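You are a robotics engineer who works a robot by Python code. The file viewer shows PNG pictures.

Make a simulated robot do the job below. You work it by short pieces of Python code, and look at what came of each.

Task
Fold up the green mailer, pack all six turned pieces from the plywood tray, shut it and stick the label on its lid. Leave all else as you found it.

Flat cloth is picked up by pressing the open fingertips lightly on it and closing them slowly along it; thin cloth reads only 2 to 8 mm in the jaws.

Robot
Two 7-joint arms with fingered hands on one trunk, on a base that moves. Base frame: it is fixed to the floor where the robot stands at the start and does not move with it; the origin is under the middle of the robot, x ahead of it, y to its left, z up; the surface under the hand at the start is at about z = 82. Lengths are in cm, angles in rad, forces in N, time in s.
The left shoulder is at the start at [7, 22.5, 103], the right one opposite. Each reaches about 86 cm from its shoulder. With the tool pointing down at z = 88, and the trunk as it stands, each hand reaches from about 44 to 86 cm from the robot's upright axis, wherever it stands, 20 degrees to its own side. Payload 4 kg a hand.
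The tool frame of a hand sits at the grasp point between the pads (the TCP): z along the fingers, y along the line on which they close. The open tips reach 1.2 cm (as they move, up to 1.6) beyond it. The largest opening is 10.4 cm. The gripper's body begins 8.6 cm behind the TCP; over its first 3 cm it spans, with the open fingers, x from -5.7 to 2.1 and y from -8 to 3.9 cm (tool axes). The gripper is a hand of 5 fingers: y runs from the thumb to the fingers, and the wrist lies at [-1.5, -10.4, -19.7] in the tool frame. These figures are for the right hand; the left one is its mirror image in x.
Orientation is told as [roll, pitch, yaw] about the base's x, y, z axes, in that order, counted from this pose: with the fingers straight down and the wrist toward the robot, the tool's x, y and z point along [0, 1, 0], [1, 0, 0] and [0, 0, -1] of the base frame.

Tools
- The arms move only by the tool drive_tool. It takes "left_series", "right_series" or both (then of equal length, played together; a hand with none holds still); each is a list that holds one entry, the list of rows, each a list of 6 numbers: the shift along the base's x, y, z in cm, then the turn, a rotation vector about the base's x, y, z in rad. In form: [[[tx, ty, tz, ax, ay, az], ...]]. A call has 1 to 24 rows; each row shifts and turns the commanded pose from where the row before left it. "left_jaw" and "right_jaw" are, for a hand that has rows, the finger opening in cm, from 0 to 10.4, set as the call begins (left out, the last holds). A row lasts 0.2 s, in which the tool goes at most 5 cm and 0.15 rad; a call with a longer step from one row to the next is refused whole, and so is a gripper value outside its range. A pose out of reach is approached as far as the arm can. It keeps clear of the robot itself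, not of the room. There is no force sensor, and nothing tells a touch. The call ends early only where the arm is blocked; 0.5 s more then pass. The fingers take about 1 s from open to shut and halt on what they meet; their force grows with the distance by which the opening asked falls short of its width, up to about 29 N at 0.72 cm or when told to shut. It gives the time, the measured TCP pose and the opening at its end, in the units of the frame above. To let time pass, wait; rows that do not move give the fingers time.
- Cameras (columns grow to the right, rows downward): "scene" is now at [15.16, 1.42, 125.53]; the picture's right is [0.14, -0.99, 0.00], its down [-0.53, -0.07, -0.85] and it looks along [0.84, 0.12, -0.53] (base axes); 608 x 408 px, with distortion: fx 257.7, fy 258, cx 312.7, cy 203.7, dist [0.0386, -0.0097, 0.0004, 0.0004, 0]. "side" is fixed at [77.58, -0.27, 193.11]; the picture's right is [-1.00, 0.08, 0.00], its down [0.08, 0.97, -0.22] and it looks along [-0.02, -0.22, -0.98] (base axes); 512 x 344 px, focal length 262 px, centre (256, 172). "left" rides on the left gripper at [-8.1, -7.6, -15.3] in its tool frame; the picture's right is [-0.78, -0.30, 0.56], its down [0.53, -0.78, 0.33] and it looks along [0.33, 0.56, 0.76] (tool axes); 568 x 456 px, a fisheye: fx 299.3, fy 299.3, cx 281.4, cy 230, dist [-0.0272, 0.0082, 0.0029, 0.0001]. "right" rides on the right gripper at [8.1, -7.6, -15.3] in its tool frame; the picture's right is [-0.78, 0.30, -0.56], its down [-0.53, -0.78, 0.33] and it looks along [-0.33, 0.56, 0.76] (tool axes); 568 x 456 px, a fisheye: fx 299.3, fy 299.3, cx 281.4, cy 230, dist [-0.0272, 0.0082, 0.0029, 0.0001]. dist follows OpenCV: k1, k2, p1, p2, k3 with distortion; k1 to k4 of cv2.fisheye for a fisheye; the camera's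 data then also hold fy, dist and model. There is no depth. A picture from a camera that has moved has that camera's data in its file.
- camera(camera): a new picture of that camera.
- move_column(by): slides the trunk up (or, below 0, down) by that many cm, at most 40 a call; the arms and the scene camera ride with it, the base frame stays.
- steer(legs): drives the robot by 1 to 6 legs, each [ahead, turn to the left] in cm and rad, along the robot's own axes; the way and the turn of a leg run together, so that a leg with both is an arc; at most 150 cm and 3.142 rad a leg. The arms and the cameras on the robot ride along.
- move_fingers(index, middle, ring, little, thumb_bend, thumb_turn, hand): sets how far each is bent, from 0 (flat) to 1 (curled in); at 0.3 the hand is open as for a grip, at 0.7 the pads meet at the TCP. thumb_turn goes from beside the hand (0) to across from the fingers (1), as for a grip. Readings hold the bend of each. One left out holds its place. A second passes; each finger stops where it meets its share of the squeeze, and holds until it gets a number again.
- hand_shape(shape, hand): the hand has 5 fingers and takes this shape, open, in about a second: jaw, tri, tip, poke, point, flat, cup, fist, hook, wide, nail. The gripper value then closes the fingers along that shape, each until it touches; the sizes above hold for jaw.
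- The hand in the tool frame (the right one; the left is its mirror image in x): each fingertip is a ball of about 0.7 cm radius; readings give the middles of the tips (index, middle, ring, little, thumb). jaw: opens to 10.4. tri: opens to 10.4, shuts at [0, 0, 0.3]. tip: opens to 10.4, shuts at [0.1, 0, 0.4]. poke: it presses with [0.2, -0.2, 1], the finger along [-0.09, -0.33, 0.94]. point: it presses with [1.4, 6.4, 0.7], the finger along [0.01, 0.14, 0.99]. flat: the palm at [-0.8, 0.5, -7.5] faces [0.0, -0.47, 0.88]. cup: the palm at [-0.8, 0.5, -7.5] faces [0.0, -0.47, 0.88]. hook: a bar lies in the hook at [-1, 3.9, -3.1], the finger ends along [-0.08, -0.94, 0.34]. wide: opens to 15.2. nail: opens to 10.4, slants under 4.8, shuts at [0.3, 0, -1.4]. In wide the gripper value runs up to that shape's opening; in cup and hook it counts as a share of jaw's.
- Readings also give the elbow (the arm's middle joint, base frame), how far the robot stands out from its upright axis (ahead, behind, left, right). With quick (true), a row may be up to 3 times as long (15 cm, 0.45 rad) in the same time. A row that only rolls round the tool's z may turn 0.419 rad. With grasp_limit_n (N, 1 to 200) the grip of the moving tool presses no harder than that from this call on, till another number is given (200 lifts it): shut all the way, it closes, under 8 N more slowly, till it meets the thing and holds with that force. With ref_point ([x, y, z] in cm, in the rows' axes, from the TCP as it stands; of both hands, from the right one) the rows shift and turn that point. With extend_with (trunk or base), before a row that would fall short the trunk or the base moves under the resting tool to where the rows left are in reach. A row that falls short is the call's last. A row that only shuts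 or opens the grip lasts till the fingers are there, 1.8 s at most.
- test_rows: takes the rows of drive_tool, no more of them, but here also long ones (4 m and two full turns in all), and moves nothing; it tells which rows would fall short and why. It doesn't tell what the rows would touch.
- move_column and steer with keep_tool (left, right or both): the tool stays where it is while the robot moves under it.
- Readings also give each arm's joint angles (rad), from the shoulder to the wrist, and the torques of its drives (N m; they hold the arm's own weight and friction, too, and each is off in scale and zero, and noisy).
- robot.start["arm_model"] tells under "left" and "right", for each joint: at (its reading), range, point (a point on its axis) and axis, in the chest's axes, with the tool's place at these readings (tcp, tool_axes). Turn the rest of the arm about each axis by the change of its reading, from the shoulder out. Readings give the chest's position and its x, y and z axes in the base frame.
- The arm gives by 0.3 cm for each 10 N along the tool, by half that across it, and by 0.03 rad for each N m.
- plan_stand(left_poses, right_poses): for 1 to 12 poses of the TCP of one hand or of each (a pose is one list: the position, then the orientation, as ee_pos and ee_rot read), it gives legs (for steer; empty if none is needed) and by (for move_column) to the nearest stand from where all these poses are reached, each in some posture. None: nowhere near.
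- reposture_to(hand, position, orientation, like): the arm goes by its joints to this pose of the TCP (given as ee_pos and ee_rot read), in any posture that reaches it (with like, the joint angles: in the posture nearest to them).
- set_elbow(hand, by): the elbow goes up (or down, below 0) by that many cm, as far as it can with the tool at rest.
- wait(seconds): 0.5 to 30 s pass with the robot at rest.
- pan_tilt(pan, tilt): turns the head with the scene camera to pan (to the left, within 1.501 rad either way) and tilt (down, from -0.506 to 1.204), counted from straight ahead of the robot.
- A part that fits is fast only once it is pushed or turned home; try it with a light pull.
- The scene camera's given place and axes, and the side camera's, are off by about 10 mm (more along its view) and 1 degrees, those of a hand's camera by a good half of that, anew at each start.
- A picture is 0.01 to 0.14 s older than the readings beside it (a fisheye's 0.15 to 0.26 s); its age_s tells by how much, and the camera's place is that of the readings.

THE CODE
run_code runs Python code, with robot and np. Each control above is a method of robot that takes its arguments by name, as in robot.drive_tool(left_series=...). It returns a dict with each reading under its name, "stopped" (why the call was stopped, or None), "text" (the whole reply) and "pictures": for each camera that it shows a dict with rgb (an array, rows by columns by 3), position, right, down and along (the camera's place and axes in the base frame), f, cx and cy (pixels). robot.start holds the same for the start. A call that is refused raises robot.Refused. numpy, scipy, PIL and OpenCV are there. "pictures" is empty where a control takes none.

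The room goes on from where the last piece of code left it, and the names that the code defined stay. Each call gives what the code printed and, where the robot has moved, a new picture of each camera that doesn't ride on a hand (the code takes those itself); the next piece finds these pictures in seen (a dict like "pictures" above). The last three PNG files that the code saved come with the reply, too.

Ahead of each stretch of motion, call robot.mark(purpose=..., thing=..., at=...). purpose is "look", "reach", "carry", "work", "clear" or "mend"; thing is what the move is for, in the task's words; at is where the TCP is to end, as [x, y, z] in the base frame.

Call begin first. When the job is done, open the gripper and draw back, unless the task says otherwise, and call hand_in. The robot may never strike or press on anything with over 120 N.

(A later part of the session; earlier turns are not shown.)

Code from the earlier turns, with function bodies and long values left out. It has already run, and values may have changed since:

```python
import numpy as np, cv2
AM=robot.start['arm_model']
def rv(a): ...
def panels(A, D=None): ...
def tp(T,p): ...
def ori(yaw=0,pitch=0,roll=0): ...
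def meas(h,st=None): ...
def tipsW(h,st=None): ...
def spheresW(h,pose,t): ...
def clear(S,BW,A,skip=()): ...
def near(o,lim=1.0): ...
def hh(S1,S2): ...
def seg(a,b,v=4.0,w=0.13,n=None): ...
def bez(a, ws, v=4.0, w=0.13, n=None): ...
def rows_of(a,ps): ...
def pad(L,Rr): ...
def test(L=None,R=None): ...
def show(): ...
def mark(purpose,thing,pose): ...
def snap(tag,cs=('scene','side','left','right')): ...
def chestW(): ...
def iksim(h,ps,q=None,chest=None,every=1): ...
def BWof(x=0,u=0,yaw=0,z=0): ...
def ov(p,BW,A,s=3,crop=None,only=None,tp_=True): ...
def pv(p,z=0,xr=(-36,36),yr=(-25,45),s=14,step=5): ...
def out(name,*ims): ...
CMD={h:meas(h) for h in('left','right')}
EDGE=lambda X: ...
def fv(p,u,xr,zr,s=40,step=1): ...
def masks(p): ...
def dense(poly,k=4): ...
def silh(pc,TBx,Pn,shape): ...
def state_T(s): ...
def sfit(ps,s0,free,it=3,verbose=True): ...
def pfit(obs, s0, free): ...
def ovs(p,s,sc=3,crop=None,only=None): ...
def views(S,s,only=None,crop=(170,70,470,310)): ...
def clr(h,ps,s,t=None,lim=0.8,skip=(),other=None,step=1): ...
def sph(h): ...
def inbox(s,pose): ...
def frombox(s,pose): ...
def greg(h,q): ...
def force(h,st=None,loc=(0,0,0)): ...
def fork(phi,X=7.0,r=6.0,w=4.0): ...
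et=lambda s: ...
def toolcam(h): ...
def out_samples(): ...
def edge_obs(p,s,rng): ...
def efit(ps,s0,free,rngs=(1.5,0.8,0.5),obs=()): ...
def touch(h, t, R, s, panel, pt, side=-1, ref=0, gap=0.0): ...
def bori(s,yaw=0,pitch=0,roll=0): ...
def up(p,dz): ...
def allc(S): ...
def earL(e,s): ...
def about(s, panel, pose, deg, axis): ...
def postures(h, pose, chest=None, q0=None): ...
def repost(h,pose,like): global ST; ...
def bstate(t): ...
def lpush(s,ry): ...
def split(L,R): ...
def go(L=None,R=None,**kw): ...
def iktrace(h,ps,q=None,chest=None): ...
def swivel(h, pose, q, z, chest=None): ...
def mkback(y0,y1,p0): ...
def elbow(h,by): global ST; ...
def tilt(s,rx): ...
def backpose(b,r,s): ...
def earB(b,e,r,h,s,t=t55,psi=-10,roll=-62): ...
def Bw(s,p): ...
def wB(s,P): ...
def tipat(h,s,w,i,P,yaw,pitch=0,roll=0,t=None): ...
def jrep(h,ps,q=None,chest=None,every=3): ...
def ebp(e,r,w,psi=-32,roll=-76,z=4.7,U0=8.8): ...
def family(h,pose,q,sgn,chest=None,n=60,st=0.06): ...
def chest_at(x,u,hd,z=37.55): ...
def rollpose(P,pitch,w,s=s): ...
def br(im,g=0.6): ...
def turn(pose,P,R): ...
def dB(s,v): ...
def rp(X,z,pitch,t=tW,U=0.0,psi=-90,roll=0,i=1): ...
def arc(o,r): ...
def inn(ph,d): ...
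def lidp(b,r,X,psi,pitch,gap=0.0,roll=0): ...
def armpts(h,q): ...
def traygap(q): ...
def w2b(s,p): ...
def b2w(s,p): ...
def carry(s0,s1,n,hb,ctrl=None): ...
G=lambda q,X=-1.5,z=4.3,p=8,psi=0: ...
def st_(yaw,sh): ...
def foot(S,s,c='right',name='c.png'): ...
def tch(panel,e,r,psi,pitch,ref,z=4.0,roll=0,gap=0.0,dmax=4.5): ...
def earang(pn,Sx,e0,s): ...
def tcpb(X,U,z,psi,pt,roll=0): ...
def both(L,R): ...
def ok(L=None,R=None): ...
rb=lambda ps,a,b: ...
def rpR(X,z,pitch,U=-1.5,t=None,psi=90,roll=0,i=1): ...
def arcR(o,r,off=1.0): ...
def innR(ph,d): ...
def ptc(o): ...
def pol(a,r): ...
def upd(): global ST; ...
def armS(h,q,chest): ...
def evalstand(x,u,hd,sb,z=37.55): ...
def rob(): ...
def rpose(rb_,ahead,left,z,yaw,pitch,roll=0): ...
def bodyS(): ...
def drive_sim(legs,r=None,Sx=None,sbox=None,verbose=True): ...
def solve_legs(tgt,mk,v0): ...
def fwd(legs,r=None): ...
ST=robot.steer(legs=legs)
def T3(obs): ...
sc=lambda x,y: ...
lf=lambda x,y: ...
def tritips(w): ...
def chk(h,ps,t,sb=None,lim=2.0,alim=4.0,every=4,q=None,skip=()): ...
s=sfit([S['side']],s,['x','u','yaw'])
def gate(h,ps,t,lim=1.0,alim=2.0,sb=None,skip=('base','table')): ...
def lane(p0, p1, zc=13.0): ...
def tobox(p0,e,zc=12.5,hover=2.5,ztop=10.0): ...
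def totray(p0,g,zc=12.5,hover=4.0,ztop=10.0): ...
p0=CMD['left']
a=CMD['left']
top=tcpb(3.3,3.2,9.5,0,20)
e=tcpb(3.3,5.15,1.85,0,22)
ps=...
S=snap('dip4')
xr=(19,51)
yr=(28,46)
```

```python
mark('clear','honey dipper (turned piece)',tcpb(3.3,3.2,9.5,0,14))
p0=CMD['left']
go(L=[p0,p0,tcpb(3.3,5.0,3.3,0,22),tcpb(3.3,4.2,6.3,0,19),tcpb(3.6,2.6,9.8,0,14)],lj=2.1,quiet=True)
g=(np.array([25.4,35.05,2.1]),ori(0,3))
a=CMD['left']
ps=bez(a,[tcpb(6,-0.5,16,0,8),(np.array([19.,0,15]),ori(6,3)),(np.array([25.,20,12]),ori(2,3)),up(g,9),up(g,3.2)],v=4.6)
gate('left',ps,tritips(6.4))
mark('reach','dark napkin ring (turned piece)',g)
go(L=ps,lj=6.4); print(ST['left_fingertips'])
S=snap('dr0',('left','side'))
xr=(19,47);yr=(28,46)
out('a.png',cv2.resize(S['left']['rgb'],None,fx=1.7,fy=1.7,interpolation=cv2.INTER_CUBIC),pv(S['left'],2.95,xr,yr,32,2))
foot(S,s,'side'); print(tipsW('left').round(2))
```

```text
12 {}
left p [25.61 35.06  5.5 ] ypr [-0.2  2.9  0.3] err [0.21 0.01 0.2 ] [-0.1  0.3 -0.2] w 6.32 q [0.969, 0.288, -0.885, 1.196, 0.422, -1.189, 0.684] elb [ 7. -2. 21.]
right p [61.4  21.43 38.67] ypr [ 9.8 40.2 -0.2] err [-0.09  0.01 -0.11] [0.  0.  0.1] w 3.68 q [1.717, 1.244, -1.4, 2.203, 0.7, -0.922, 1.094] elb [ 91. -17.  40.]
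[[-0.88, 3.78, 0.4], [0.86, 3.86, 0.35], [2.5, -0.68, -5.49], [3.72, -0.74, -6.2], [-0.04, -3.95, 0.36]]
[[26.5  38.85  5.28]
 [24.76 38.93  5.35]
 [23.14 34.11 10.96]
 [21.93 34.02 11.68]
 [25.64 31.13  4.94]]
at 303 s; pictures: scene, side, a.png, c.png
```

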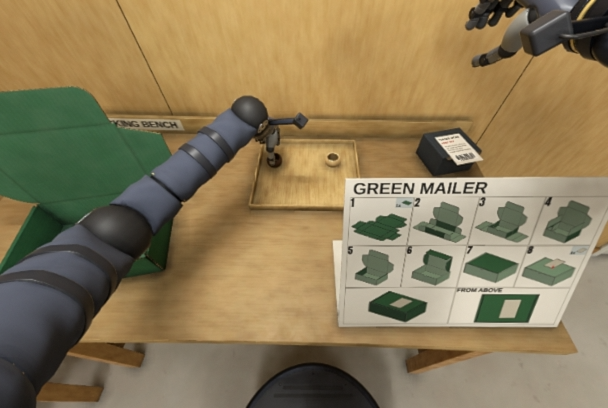

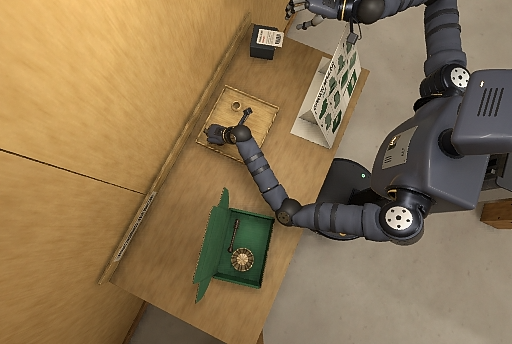

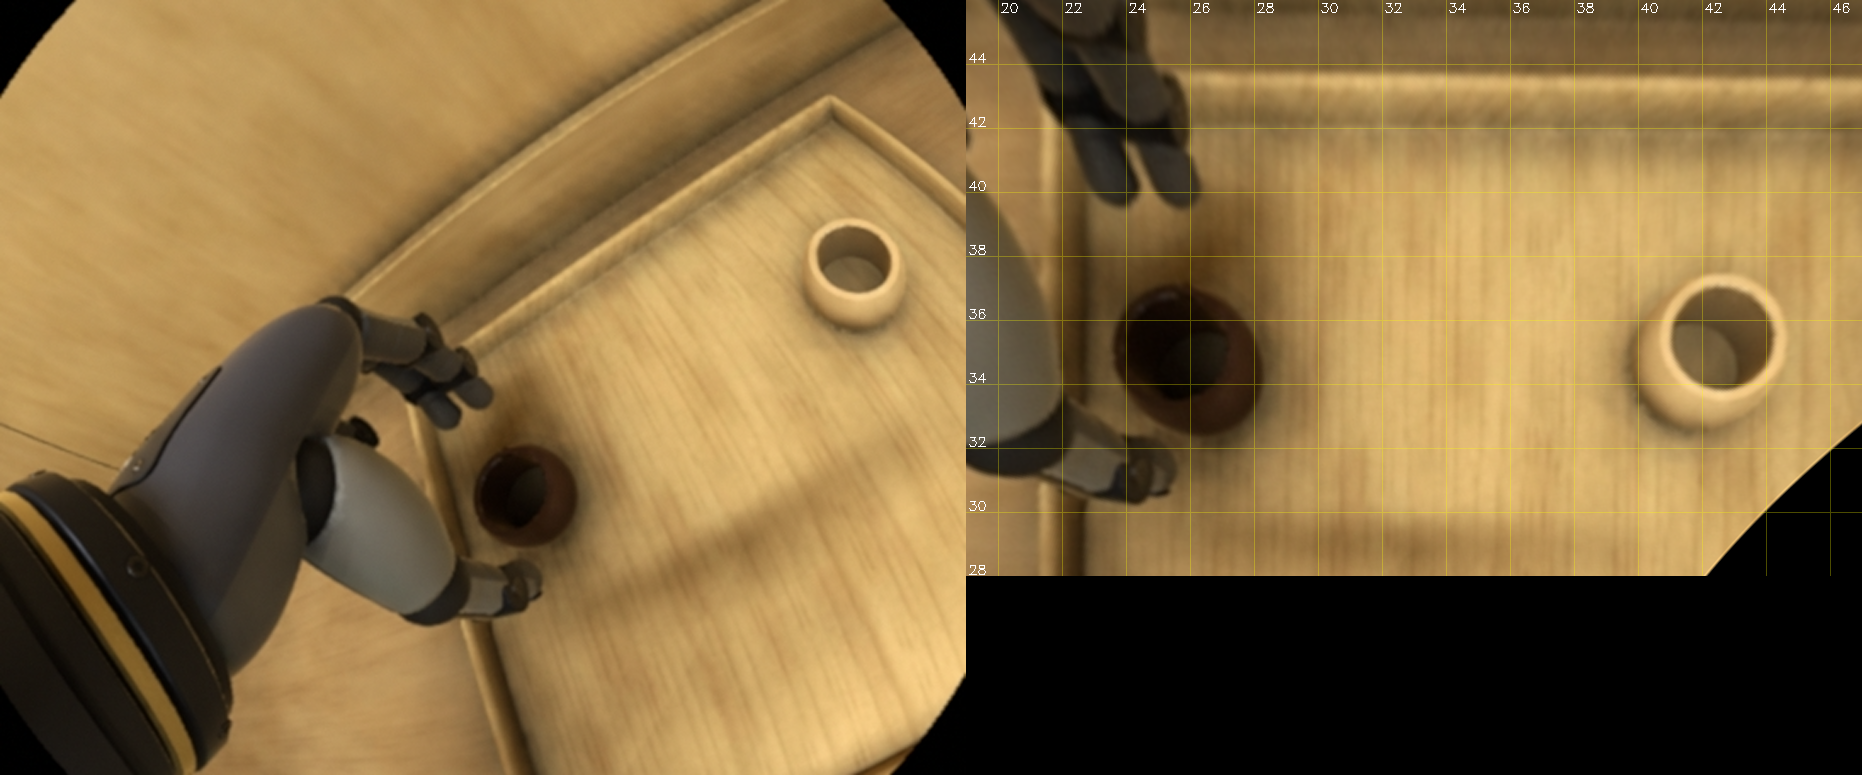

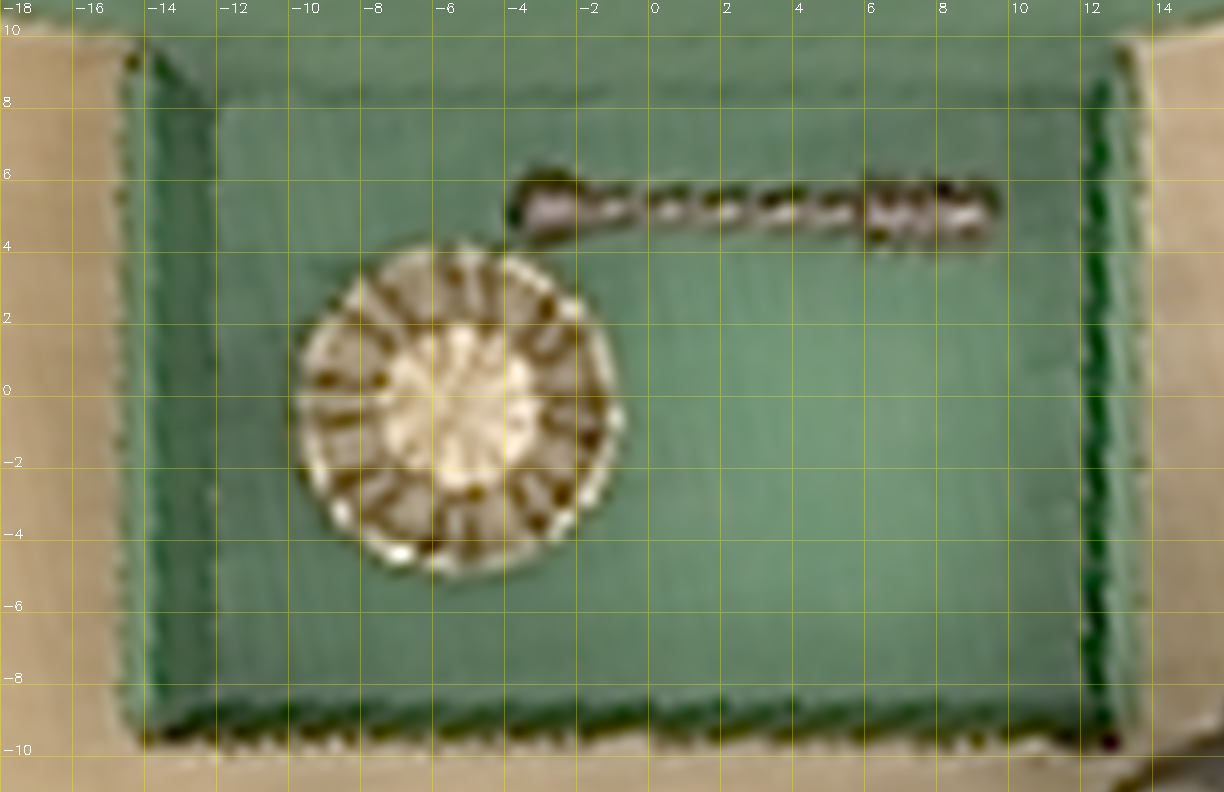

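```python
g=(np.array([25.4,35.1,1.95]),ori(0,3))
go(L=seg(CMD['left'],g,n=2),quiet=True); zg=meas('left')[0][2]; print(meas('left')[0])
go(L=[CMD['left']],lj=0,grasp_limit_n=10,quiet=True); print(ST['left_fingertips'],ST['left_width'])
assert 3.3<ST['left_width']<5.2
e=tcpb(2.4,-0.5,zg-0.3+0.1,0,3)
def tobox2(p0,e,mids):
    a=up(p0,2.2); b=wB(s,e[0]); top=tcpb(b[0],b[1],9.8,0,3)
    return [up(p0,0.8),a]+bez(a,[up(a,8)]+mids+[tcpb(b[0]+1,-0.5,17,0,3),top],v=4.6)+seg(top,up(e,1.0),v=3.6)+[e]
ps=tobox2(CMD['left'],e,[(np.array([25.,20,13]),ori(2,3)),(np.array([18.,0,15]),ori(6,3))])
gate('left',ps,np.array(ST['left_fingertips']))
mark('carry','dark napkin ring (turned piece)',e)
go(L=ps); print(ST['left_width'],force('left'))
S=snap('dr2')
out('a.png',cv2.resize(br(S['left']['rgb'],0.7),None,fx=1.9,fy=1.9,interpolation=cv2.INTER_CUBIC),cv2.resize(br(S['scene']['rgb'][170:310,0:180],0.7),None,fx=4.5,fy=4.5,interpolation=cv2.INTER_CUBIC))
```

```text
[25.493 35.222  1.98 ]
[[-0.96, 2.48, 0.39], [0.9, 2.63, 0.35], [2.56, -0.63, -5.96], [3.57, -0.73, -6.59], [-0.07, -2.92, 0.39]] 3.78
17 {('hand', 'f'): (2.5, 14, 16)}
left p [-8.04  7.29  1.67] ypr [11.4  2.9  0.1] err [ 0.02 -0.11 -0.11] [-0.1  0.1 -0. ] w 3.95 q [0.183, 1.613, -0.801, 2.025, 0.48, -0.606, 1.316] elb [-19. -28.  38.]
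right p [61.49 21.34 38.59] ypr [ 9.8 40.2 -0.2] err [-0.   -0.08 -0.19] [0.  0.  0.1] w 3.68 q [1.716, 1.246, -1.401, 2.204, 0.696, -0.92, 1.096] elb [ 90. -17.  40.]
3.95 [ 1.2  1.8 -2. ]
at 310 s; pictures: scene, side, a.png
```

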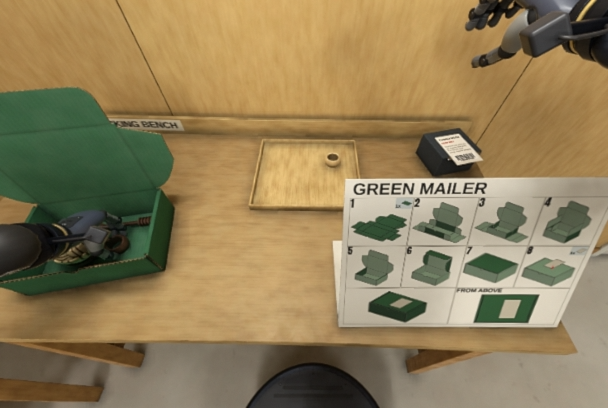

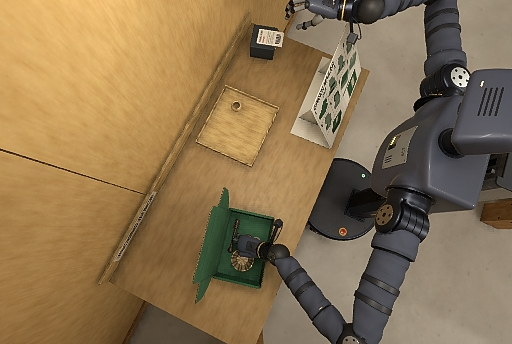

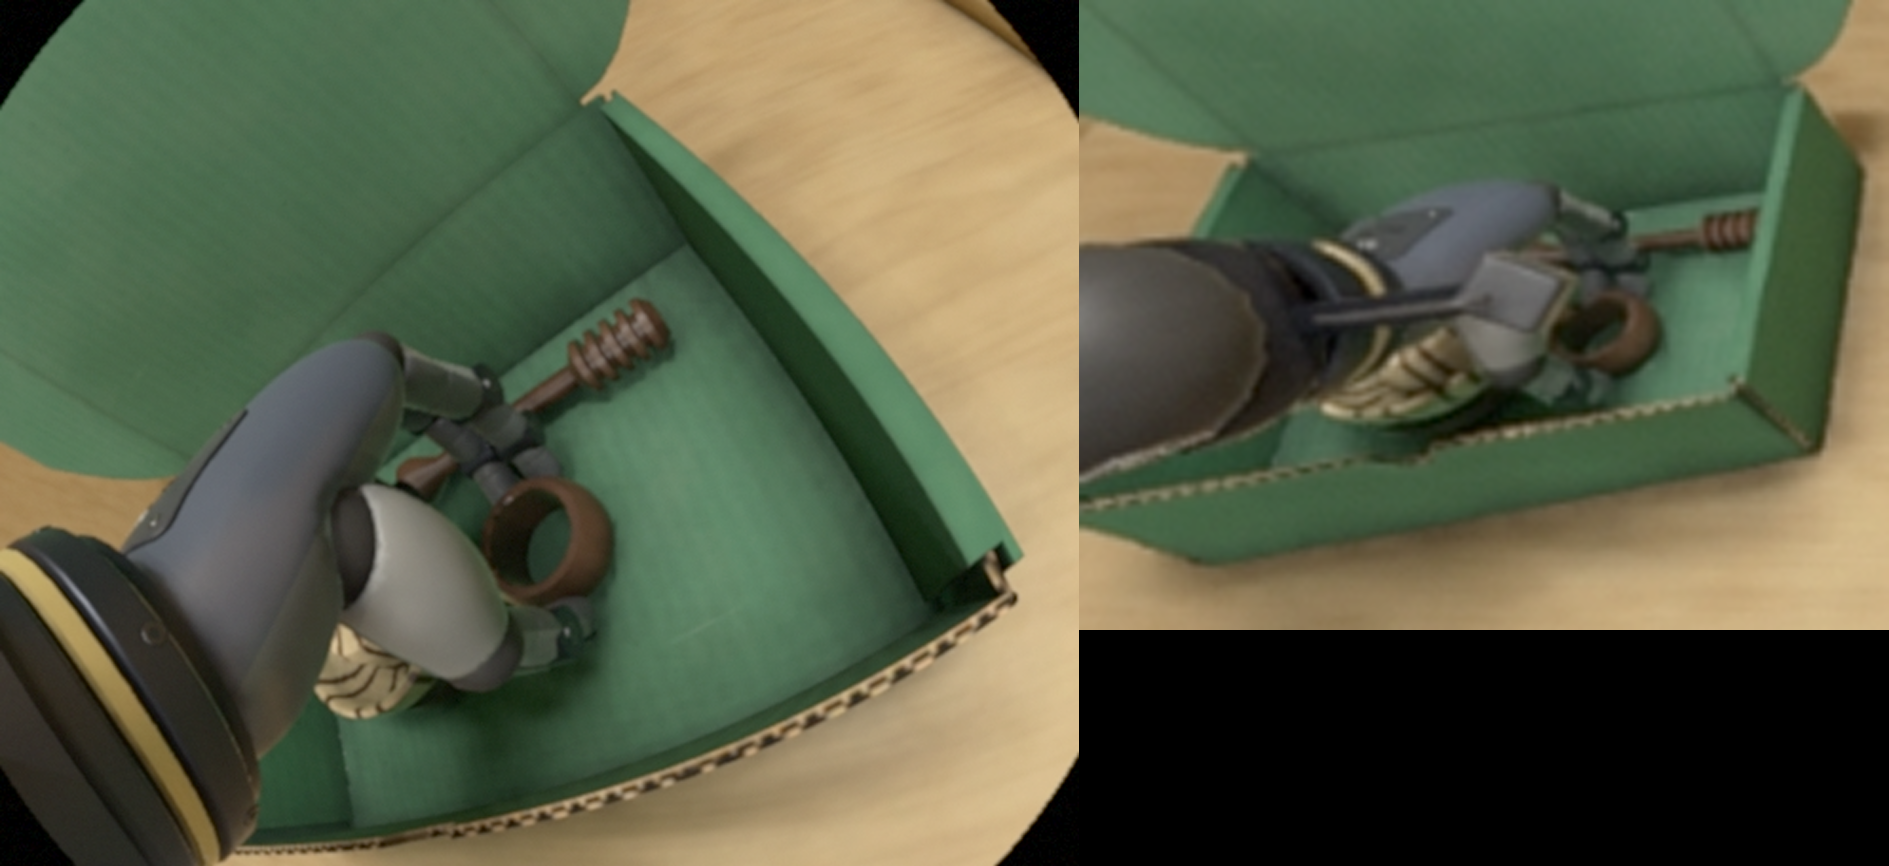

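```python
p0=CMD['left']; g=(np.array([42.65,35.3,2.0]),ori(-10,8))
a=tcpb(2.4,-0.5,9.8,0,3)
ps=[p0,p0]+seg(p0,a,v=4.1)+bez(a,[tcpb(4,-0.5,17,0,3),(np.array([19.,-1,15]),ori(6,3)),(np.array([27.,24,13]),ori(-4,6)),up(g,9),up(g,3.2)],v=4.6)+[up(g,1.3),g]
gate('left',ps,tritips(6.0))
mark('reach','light napkin ring (turned piece)',g)
go(L=ps,lj=6.0,quiet=True); zg=meas('left')[0][2]; print(meas('left')[0],force('left'))
S=snap('lr0',('left','side'))
go(L=[CMD['left']],lj=0,grasp_limit_n=10,quiet=True); print(ST['left_fingertips'],ST['left_width'])
out('a.png',cv2.resize(S['left']['rgb'],None,fx=1.7,fy=1.7,interpolation=cv2.INTER_CUBIC)); foot(S,s,'side')
```

```text
20 {('hand', 'f'): (2.0, 14, 0), ('hand', 'b'): (3.4, 11, 1)}
[42.744 35.368  2.12 ] [ 0.5 -0.7  1.2]
[[-0.97, 2.72, 0.45], [0.93, 2.5, 0.4], [2.5, -0.72, -5.9], [3.7, -0.78, -6.38], [-0.09, -3.0, 0.21]] 3.96
at 316 s; pictures: scene, side, a.png, c.png
```

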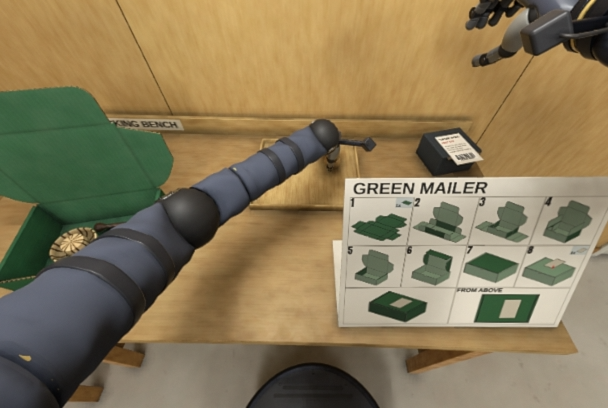

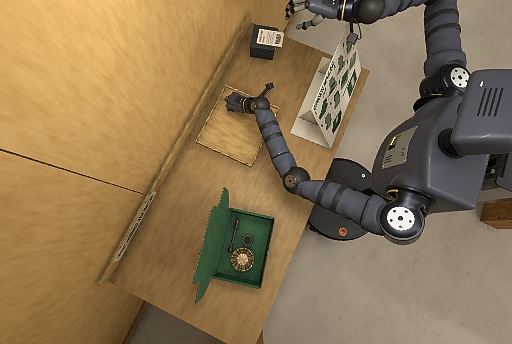

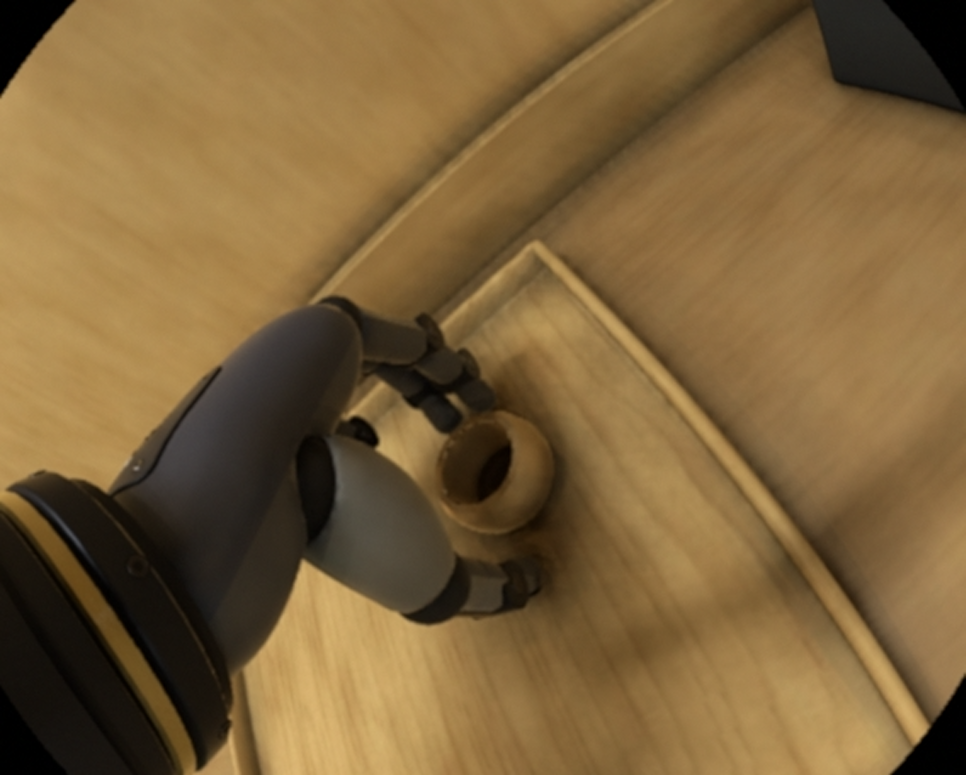

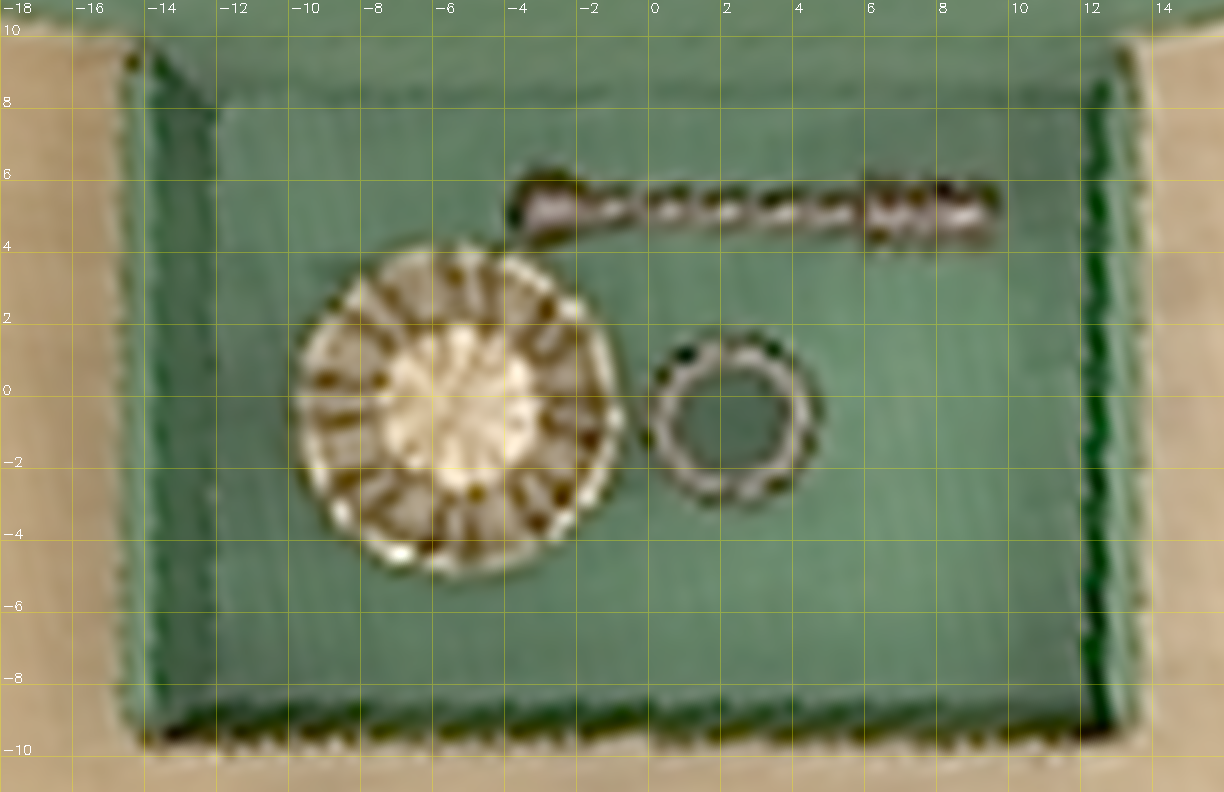

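```python
e=tcpb(7.5,-0.5,zg-0.3+0.12,0,7)
ps=tobox2(CMD['left'],e,[(np.array([27.,24,13]),ori(-4,6)),(np.array([19.,1,15]),ori(6,3))])
gate('left',ps,np.array(ST['left_fingertips'])); print([wB(s,p[0]).round(0).tolist() for p in ps[-9:]])
mark('carry','light napkin ring (turned piece)',e)
go(L=ps); print(ST['left_width'],force('left'))
S=snap('lr2')
out('a.png',cv2.resize(br(S['left']['rgb'],0.7),None,fx=1.9,fy=1.9,interpolation=cv2.INTER_CUBIC),cv2.resize(br(S['scene']['rgb'][170:310,0:180],0.7),None,fx=4.5,fy=4.5,interpolation=cv2.INTER_CUBIC))
```

```text
19 {('hand', 'f'): (1.9, 14, 18), ('hand', 'ebR'): (3.2, 10, 18), ('hand', 'sR'): (2.6, 10, 18), ('hand', 'iR'): (2.5, 10, 18)}
[[27.0, -1.0, 14.0], [23.0, -2.0, 14.0], [18.0, -2.0, 14.0], [14.0, -2.0, 14.0], [10.0, -1.0, 13.0], [8.0, -1.0, 10.0], [8.0, -1.0, 6.0], [8.0, -1.0, 3.0], [8.0, -1.0, 2.0]]
left p [-3.16  8.47  1.96] ypr [11.2  6.8 -0.1] err [-0.1   0.06  0.02] [-0.2 -0.1 -0.2] w 3.74 q [0.323, 1.513, -0.916, 2.126, 0.311, -0.771, 1.424] elb [-18. -27.  35.]
right p [61.48 21.34 38.59] ypr [ 9.8 40.2 -0.2] err [-0.02 -0.08 -0.19] [0.  0.  0.1] w 3.68 q [1.721, 1.244, -1.4, 2.203, 0.703, -0.923, 1.093] elb [ 91. -17.  40.]
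3.74 [ 1.1  1.5 -1.3]
at 321 s; pictures: scene, side, a.png
```

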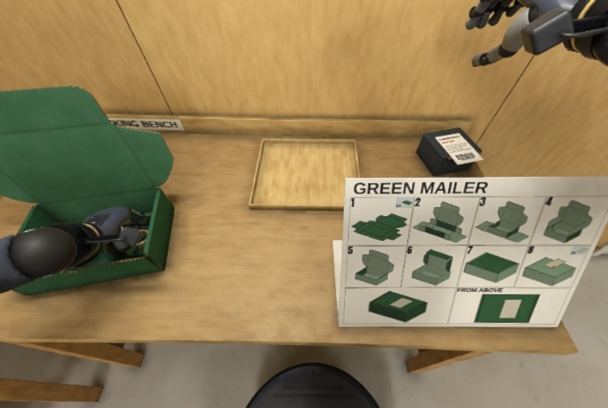

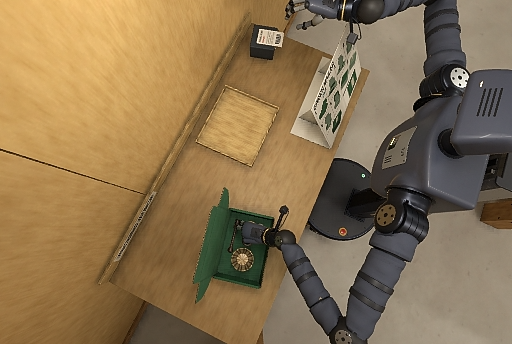

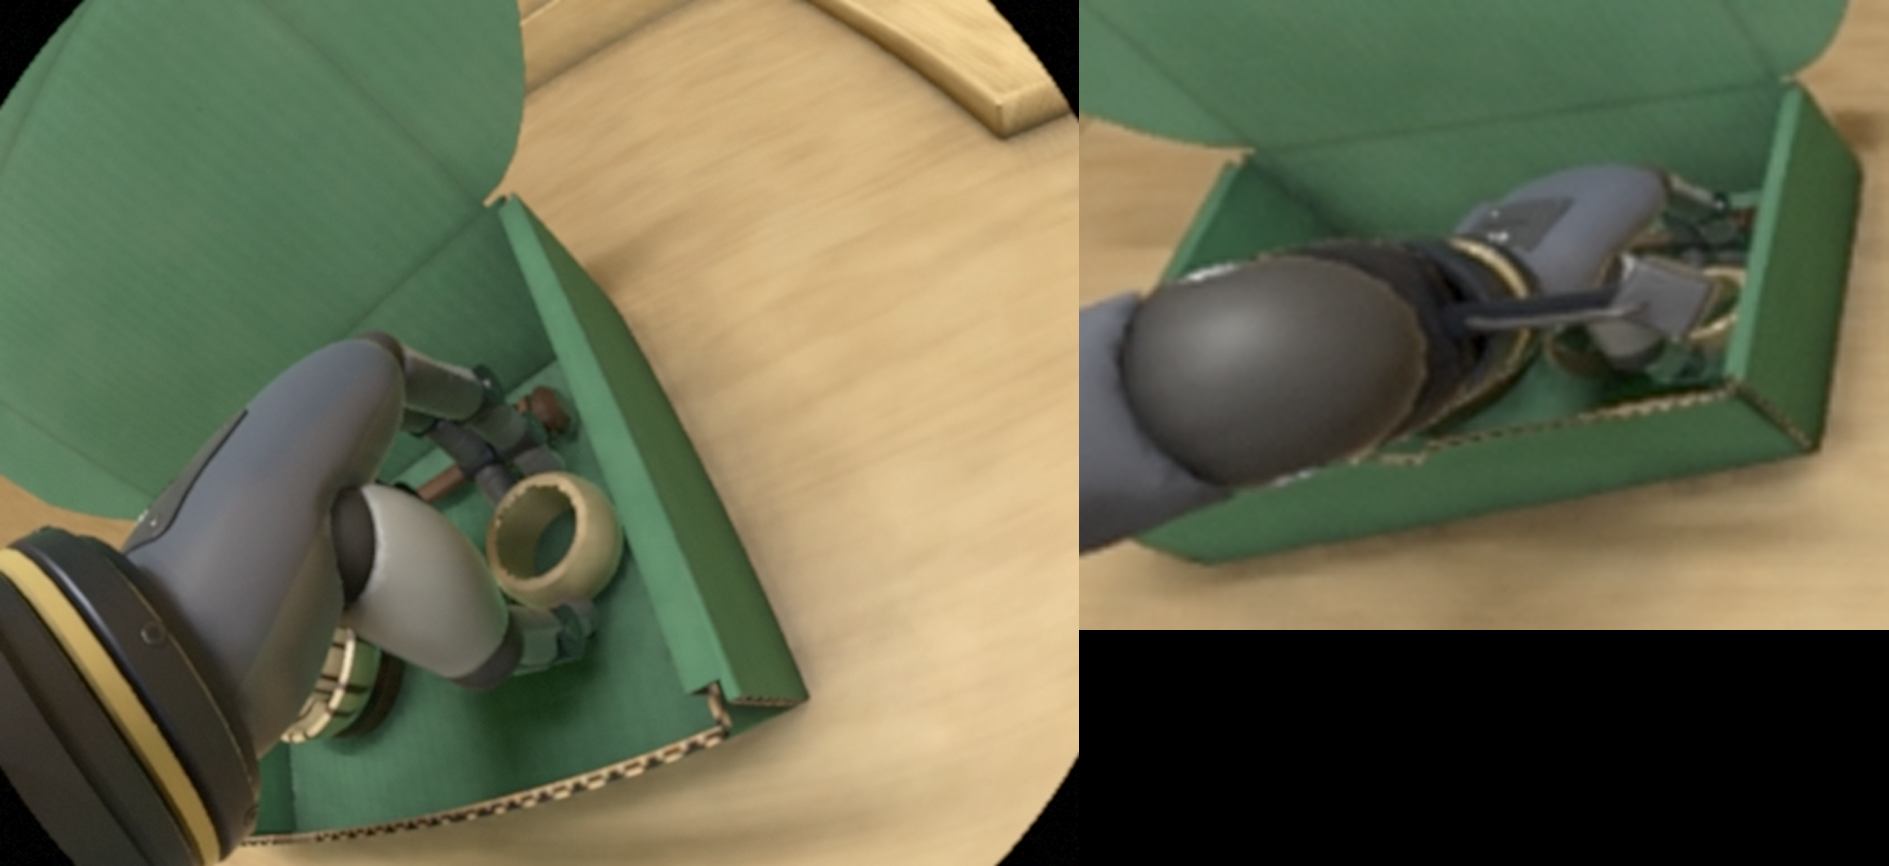

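```python
def PT(q,panel): return state_T(q)@panels(q)[panel][0]
def flap_pose(h,q,dh,r=5.2,y=11.5,al=45,tilt=0.0,bias=0.0,dz=0.0):
    # pinch on a dust flap of state q; the hand is turned as for flap angle dh, approach al deg above the flap's width direction
    S_='R' if h=='right' else 'L'; sg=1 if h=='right' else -1
    P=tp(PT(q,'d'+S_),[sg*r,y,-0.15]); M=PT({**q,'d'+S_:dh},'d'+S_)[:3,:3]
    er,ey,no=sg*M[:,0],M[:,1],-M[:,2]; a=np.radians(al)
    z=-(np.cos(a)*er+np.sin(a)*ey); R=np.array([np.cross(no,z),no,z]).T
    Xb=state_T(q)[:3,0]; R=rv(Xb*np.radians(tilt))@R
    return (P-R@[0,0,0.35]-sg*Xb*bias+[0,0,dz],R)
def tuck_pose(q,th,X=-3,r=5.9):
    P=tp(PT(q,'t'),[X,r,-0.15]); M=PT({**q,'t':th},'t')[:3,:3]; z=-M[:,1]; no=-M[:,2]; R=np.array([np.cross(no,z),no,z]).T
    return (P-R@[0,0,0.35],R)
def tritR(w): return tritips(w)*[-1,1,1]
TT={'left':tritips,'right':tritR}
q0={**s,'b':83,'l':4,'t':0,'dL':0,'dR':0}
def flap_seq(h,q0):
    out=[];qs=[]
    for d in(0,15,30,45,60,75,86,96):
        q={**q0,'dL':d,'dR':d}; out.append(flap_pose(h,q,d*0.72)); qs.append(q)
    for k in range(1,6):
        q={**q0,'dL':96,'dR':96,'l':q0['l']+8*k}; out.append(flap_pose(h,q,69,tilt=-3*k)); qs.append(q)
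    return out,qs
def evalclose(x,u,hd,z=37.55,verbose=True):
    ch=chest_at(x,u-1.0,hd,z); o,C=ch; res={}
    for h,qi in(('left',[1.19,0.53,-0.61,2.1,0.54,-1.58,0.7]),('right',[1.72,1.24,-1.4,2.2,0.7,-0.92,1.09])):
        ps,qs=flap_seq(h,{**q0,'t':40}); T0=rpose((x,u,hd),58,12,41,-12,35) if h=='left' else rpose((x,u,hd),57,-24,39,10,40)
        pre=seg(T0,ps[0]); Q,E,El=iktrace(h,pre+ps,np.array(qi),ch); Q,E,El=Q[len(pre):],E[len(pre):],El[len(pre):]; lo,hi=np.array(AM[h]['range']).T
        res[h]=[np.vstack([spheresW(h,p,TT[h](0.3)),armS(h,Q[i],ch)]) for i,p in enumerate(ps)]
        for i in(0,3,7,12):
            print(' ',h,i,Q[i].round(2),'e',E[i].round(1),'elb',El[i].round(0),'mg',np.minimum(Q[i]-lo,hi-Q[i]).min().round(2),near(clear(res[h][i],state_T(qs[i]),qs[i],('dL','dR')),2.5),'card',clear(res[h][i],None,None)['card'][0].round(1))
    print('  hh',[hh(a,b) for a,b in zip(res['left'],res['right'])][5::2])
for st_x in((0,-44.5,11.4),(-6,-46,8),(-8,-48,3)):
    print(st_x); evalclose(*st_x)
```

```text
(0, -44.5, 11.4)
  left 0 [ 0.76  0.53 -0.31  1.54  1.12 -1.27  0.64] e 0.0 elb [-44. -26.  18.] mg 0.74 {} card 71.1
  left 3 [ 0.6   0.52 -0.39  2.02  0.46 -1.43  1.45] e 0.0 elb [-42. -29.  15.] mg 0.5 {} card 65.7
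  left 7 [ 0.71  0.19 -0.7   1.99 -0.26 -1.98  1.94] e 0.0 elb [-33. -22.  14.] mg 0.03 {} card 53.7
  left 12 [ 0.36  0.4  -0.99  2.16 -0.78 -1.66  2.39] e 0.0 elb [-37. -34.   9.] mg 0.34 {} card 52.3
  right 0 [ 1.41  0.95 -1.48  1.54  1.74 -0.62  0.75] e 0.0 elb [42. -9. 34.] mg 0.97 {} card 6.2
  right 3 [ 1.44  0.98 -1.55  2.02  0.67 -0.98  2.16] e 0.0 elb [ 43. -10.  35.] mg 0.49 {} card 10.0
  right 7 [ 1.42  0.54 -1.53  2.    0.54 -1.86  2.77] e 0.0 elb [30. -3. 33.] mg 0.15 {} card 9.8
  right 12 [ 1.01  0.56 -1.67  2.16 -0.32 -2.    2.94] e 0.0 elb [31. -7. 22.] mg 0.01 {} card 7.8
  hh [(14.7, 22, 22), (5.1, 21, 21), (5.2, 21, 21), (5.2, 21, 21)]
(-6, -46, 8)
  left 0 [ 0.73  0.5  -0.33  1.63  1.01 -1.26  0.78] e 0.0 elb [-47. -25.  17.] mg 0.74 {} card 71.1
  left 3 [ 0.61  0.43 -0.45  2.04  0.32 -1.51  1.52] e 0.0 elb [-45. -26.  14.] mg 0.47 {} card 65.7
  left 7 [ 0.67  0.03 -0.67  1.92 -0.45 -1.99  1.88] e 0.0 elb [-32. -22.  13.] mg 0.01 {} card 53.7
  left 12 [ 0.34  0.24 -0.99  2.07 -0.9  -1.71  2.34] e 0.0 elb [-37. -32.   7.] mg 0.3 {} card 52.3
  right 0 [ 1.39  0.91 -1.44  1.39  1.94 -0.7   0.47] e 0.0 elb [ 37. -12.  34.] mg 0.92 {} card 9.4
  right 3 [ 1.51  1.03 -1.63  1.94  0.78 -0.82  2.03] e 0.0 elb [ 40. -15.  36.] mg 0.58 {} card 14.4
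  right 7 [ 1.48  0.65 -1.59  2.01  0.56 -1.71  2.73] e 0.0 elb [30. -7. 35.] mg 0.28 {} card 13.3
  right 12 [ 1.08  0.7  -1.72  2.2  -0.29 -1.84  2.99] e 0.0 elb [ 32. -11.  25.] mg 0.01 {} card 11.1
  hh [(14.7, 22, 22), (5.1, 21, 21), (5.2, 21, 21), (5.2, 21, 21)]
(-8, -48, 3)
  left 0 [ 0.7   0.55 -0.28  1.65  0.99 -1.25  0.82] e 0.0 elb [-49. -24.  17.] mg 0.75 {} card 71.1
  left 3 [ 0.59  0.46 -0.41  2.04  0.3  -1.53  1.56] e 0.0 elb [-46. -26.  14.] mg 0.47 {} card 65.7
  left 7 [ 0.66  0.02 -0.61  1.9  -0.51 -1.99  1.86] e 0.0 elb [-32. -22.  12.] mg 0.02 {} card 53.7
  left 12 [ 0.32  0.22 -0.92  2.04 -0.93 -1.71  2.33] e 0.0 elb [-37. -32.   7.] mg 0.3 {} card 52.3
  right 0 [ 1.39  0.73 -1.39  1.15  2.01 -0.79  0.32] e 0.0 elb [ 33. -14.  33.] mg 0.85 {} card 11.6
  right 3 [ 1.57  0.9  -1.7   1.78  0.87 -0.72  1.93] e 0.0 elb [ 37. -17.  37.] mg 0.74 {} card 16.7
  right 7 [ 1.52  0.57 -1.64  1.89  0.58 -1.58  2.68] e 0.0 elb [ 29. -11.  36.] mg 0.33 {} card 17.0
  right 12 [ 1.14  0.66 -1.74  2.11 -0.25 -1.71  2.99] e 0.0 elb [ 31. -15.  26.] mg 0.01 {} card 14.5
  hh [(14.7, 22, 22), (5.1, 21, 21), (5.2, 21, 21), (5.2, 21, 21)]
at 321 s; pictures: none, as the robot has not moved
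```

```python
def flap_pose(h,q,dh,r=5.2,y=11.5,al=45,tilt=0.0,bias=0.0,dz=0.0,flip=False):
    S_='R' if h=='right' else 'L'; sg=1 if h=='right' else -1
    P=tp(PT(q,'d'+S_),[sg*r,y,-0.15]); M=PT({**q,'d'+S_:dh},'d'+S_)[:3,:3]
    er,ey,no=sg*M[:,0],M[:,1],-M[:,2]; a=np.radians(al)
    if flip: no=-no
    z=-(np.cos(a)*er+np.sin(a)*ey); R=np.array([np.cross(no,z),no,z]).T
    Xb=state_T(q)[:3,0]; R=rv(Xb*np.radians(tilt))@R
    return (P-R@[0,0,0.35]-sg*Xb*bias+[0,0,dz],R)
def flap_seq(h,q0,d0=0,d1=69,al0=45,al1=45,tl=-15,flip=False):
    out=[];qs=[]
    for d in(0,15,30,45,60,75,86,96):
        k=d/96; q={**q0,'dL':d,'dR':d}; out.append(flap_pose(h,q,d0+(d1-d0)*k,al=al0+(al1-al0)*k,flip=flip)); qs.append(q)
    for k in range(1,6):
        q={**q0,'dL':96,'dR':96,'l':q0['l']+8*k}; out.append(flap_pose(h,q,d1,al=al1,tilt=tl*k/5,flip=flip)); qs.append(q)
    return out,qs
def evalclose(x,u,hd,z=37.55,verbose=False,**kw):
    ch=chest_at(x,u-1.0,hd,z); res={}; rep=[]
    for h,qi in(('left',[1.19,0.53,-0.61,2.1,0.54,-1.58,0.7]),('right',[1.72,1.24,-1.4,2.2,0.7,-0.92,1.09])):
        ps,qs=flap_seq(h,{**q0,'t':40},**kw); T0=rpose((x,u,hd),58,12,41+z-37.55,-12,35) if h=='left' else rpose((x,u,hd),57,-24,39+z-37.55,10,40)
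        pre=seg(T0,ps[0]); Q,E,El=iktrace(h,pre+ps,np.array(qi),ch); Q,E,El=np.array(Q[len(pre):]),np.array(E[len(pre):]),El[len(pre):]; lo,hi=np.array(AM[h]['range']).T
        res[h]=[np.vstack([spheresW(h,p,TT[h](0.3)),armS(h,Q[i],ch)]) for i,p in enumerate(ps)]
        mg=np.minimum(Q-lo,hi-Q); i,j=np.unravel_index(mg.argmin(),mg.shape); w={}
        for k in range(len(ps)):
            for n,v in clear(res[h][k],state_T(qs[k]),qs[k],('dL','dR')).items():
                if v[0]<(6 if n=='card' else 1.5) and (n not in w or v[0]<w[n][0]): w[n]=(round(float(v[0]),1),v[1],k)
        rep.append((h[0],'mg',round(mg.min(),2),'row',int(i),'q',int(j+1),'e',round(E.max(),1),w))
        if verbose:
            for k in(0,3,7,12): print('   ',h,k,Q[k].round(2),El[k].round(0))
    print((x,u,hd,z),kw,*rep,'hh',min(hh(a,b)[0] for a,b in zip(res['left'],res['right'])))
for st_x in((-2,-47,11,37.55),(0,-56,11,37.55),(-2,-47,11,50)):
    evalclose(*st_x,d0=0,d1=62,al0=25,al1=25,tl=-25)
    evalclose(*st_x,d0=0,d1=62,al0=35,al1=35,tl=-15)
    evalclose(*st_x,d0=22,d1=90,al0=45,al1=50,tl=-15,flip=True)
    evalclose(*st_x,d0=25,d1=90,al0=30,al1=40,tl=-20,flip=True)
```

```text
(-2, -47, 11, 37.55) {'d0': 0, 'd1': 62, 'al0': 25, 'al1': 25, 'tl': -25} ('l', 'mg', np.float64(0.37), 'row', 7, 'q', 2, 'e', np.float64(0.0), {}) ('r', 'mg', np.float64(0.01), 'row', 4, 'q', 3, 'e', np.float64(4.4), {'card': (5.6, 31, 0)}) hh 13.0
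(-2, -47, 11, 37.55) {'d0': 0, 'd1': 62, 'al0': 35, 'al1': 35, 'tl': -15} ('l', 'mg', np.float64(0.34), 'row', 7, 'q', 6, 'e', np.float64(0.0), {}) ('r', 'mg', np.float64(0.01), 'row', 11, 'q', 7, 'e', np.float64(0.0), {}) hh 11.2
(-2, -47, 11, 37.55) {'d0': 22, 'd1': 90, 'al0': 45, 'al1': 50, 'tl': -15, 'flip': True} ('l', 'mg', np.float64(0.02), 'row', 0, 'q', 6, 'e', np.float64(1.4), {'t': (-0.4, 20, 12)}) ('r', 'mg', np.float64(0.06), 'row', 0, 'q', 6, 'e', np.float64(2.2), {'t': (-0.4, 20, 12)}) hh 13.5
(-2, -47, 11, 37.55) {'d0': 25, 'd1': 90, 'al0': 30, 'al1': 40, 'tl': -20, 'flip': True} ('l', 'mg', np.float64(0.11), 'row', 0, 'q', 6, 'e', np.float64(0.0), {'t': (0.2, 20, 12)}) ('r', 'mg', np.float64(0.01), 'row', 3, 'q', 3, 'e', np.float64(1.2), {'t': (0.2, 20, 12)}) hh 13.5
(0, -56, 11, 37.55) {'d0': 0, 'd1': 62, 'al0': 25, 'al1': 25, 'tl': -25} ('l', 'mg', np.float64(0.37), 'row', 7, 'q', 2, 'e', np.float64(0.0), {}) ('r', 'mg', np.float64(0.01), 'row', 4, 'q', 3, 'e', np.float64(6.5), {}) hh 13.0
(0, -56, 11, 37.55) {'d0': 0, 'd1': 62, 'al0': 35, 'al1': 35, 'tl': -15} ('l', 'mg', np.float64(0.49), 'row', 7, 'q', 2, 'e', np.float64(0.0), {}) ('r', 'mg', np.float64(0.01), 'row', 11, 'q', 7, 'e', np.float64(0.0), {}) hh 11.2
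(0, -56, 11, 37.55) {'d0': 22, 'd1': 90, 'al0': 45, 'al1': 50, 'tl': -15, 'flip': True} ('l', 'mg', np.float64(0.08), 'row', 0, 'q', 6, 'e', np.float64(9.9), {'t': (-0.4, 20, 12)}) ('r', 'mg', np.float64(0.01), 'row', 3, 'q', 4, 'e', np.float64(19.9), {'t': (-0.4, 20, 12)}) hh 13.5
(0, -56, 11, 37.55) {'d0': 25, 'd1': 90, 'al0': 30, 'al1': 40, 'tl': -20, 'flip': True} ('l', 'mg', np.float64(0.01), 'row', 0, 'q', 7, 'e', np.float64(21.2), {'t': (0.2, 20, 12)}) ('r', 'mg', np.float64(0.01), 'row', 4, 'q', 3, 'e', np.float64(20.4), {'t': (0.2, 20, 12)}) hh 13.5
(-2, -47, 11, 50) {'d0': 0, 'd1': 62, 'al0': 25, 'al1': 25, 'tl': -25} ('l', 'mg', np.float64(0.01), 'row', 9, 'q', 2, 'e', np.float64(0.0), {}) ('r', 'mg', np.float64(0.01), 'row', 5, 'q', 5, 'e', np.float64(0.7), {}) hh 13.0
(-2, -47, 11, 50) {'d0': 0, 'd1': 62, 'al0': 35, 'al1': 35, 'tl': -15} ('l', 'mg', np.float64(0.3), 'row', 7, 'q', 2, 'e', np.float64(0.0), {}) ('r', 'mg', np.float64(0.01), 'row', 4, 'q', 3, 'e', np.float64(3.1), {}) hh 11.2
(-2, -47, 11, 50) {'d0': 22, 'd1': 90, 'al0': 45, 'al1': 50, 'tl': -15, 'flip': True} ('l', 'mg', np.float64(0.13), 'row', 0, 'q', 6, 'e', np.float64(3.7), {'t': (-0.4, 20, 12)}) ('r', 'mg', np.float64(0.01), 'row', 0, 'q', 3, 'e', np.float64(4.3), {'t': (-0.4, 20, 12)}) hh 13.5
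(-2, -47, 11, 50) {'d0': 25, 'd1': 90, 'al0': 30, 'al1': 40, 'tl': -20, 'flip': True} ('l', 'mg', np.float64(0.01), 'row', 0, 'q', 7, 'e', np.float64(2.3), {'t': (0.2, 20, 12)}) ('r', 'mg', np.float64(0.26), 'row', 0, 'q', 6, 'e', np.float64(3.7), {'t': (0.2, 20, 12)}) hh 13.5
at 321 s; pictures: none, as the robot has not moved
```

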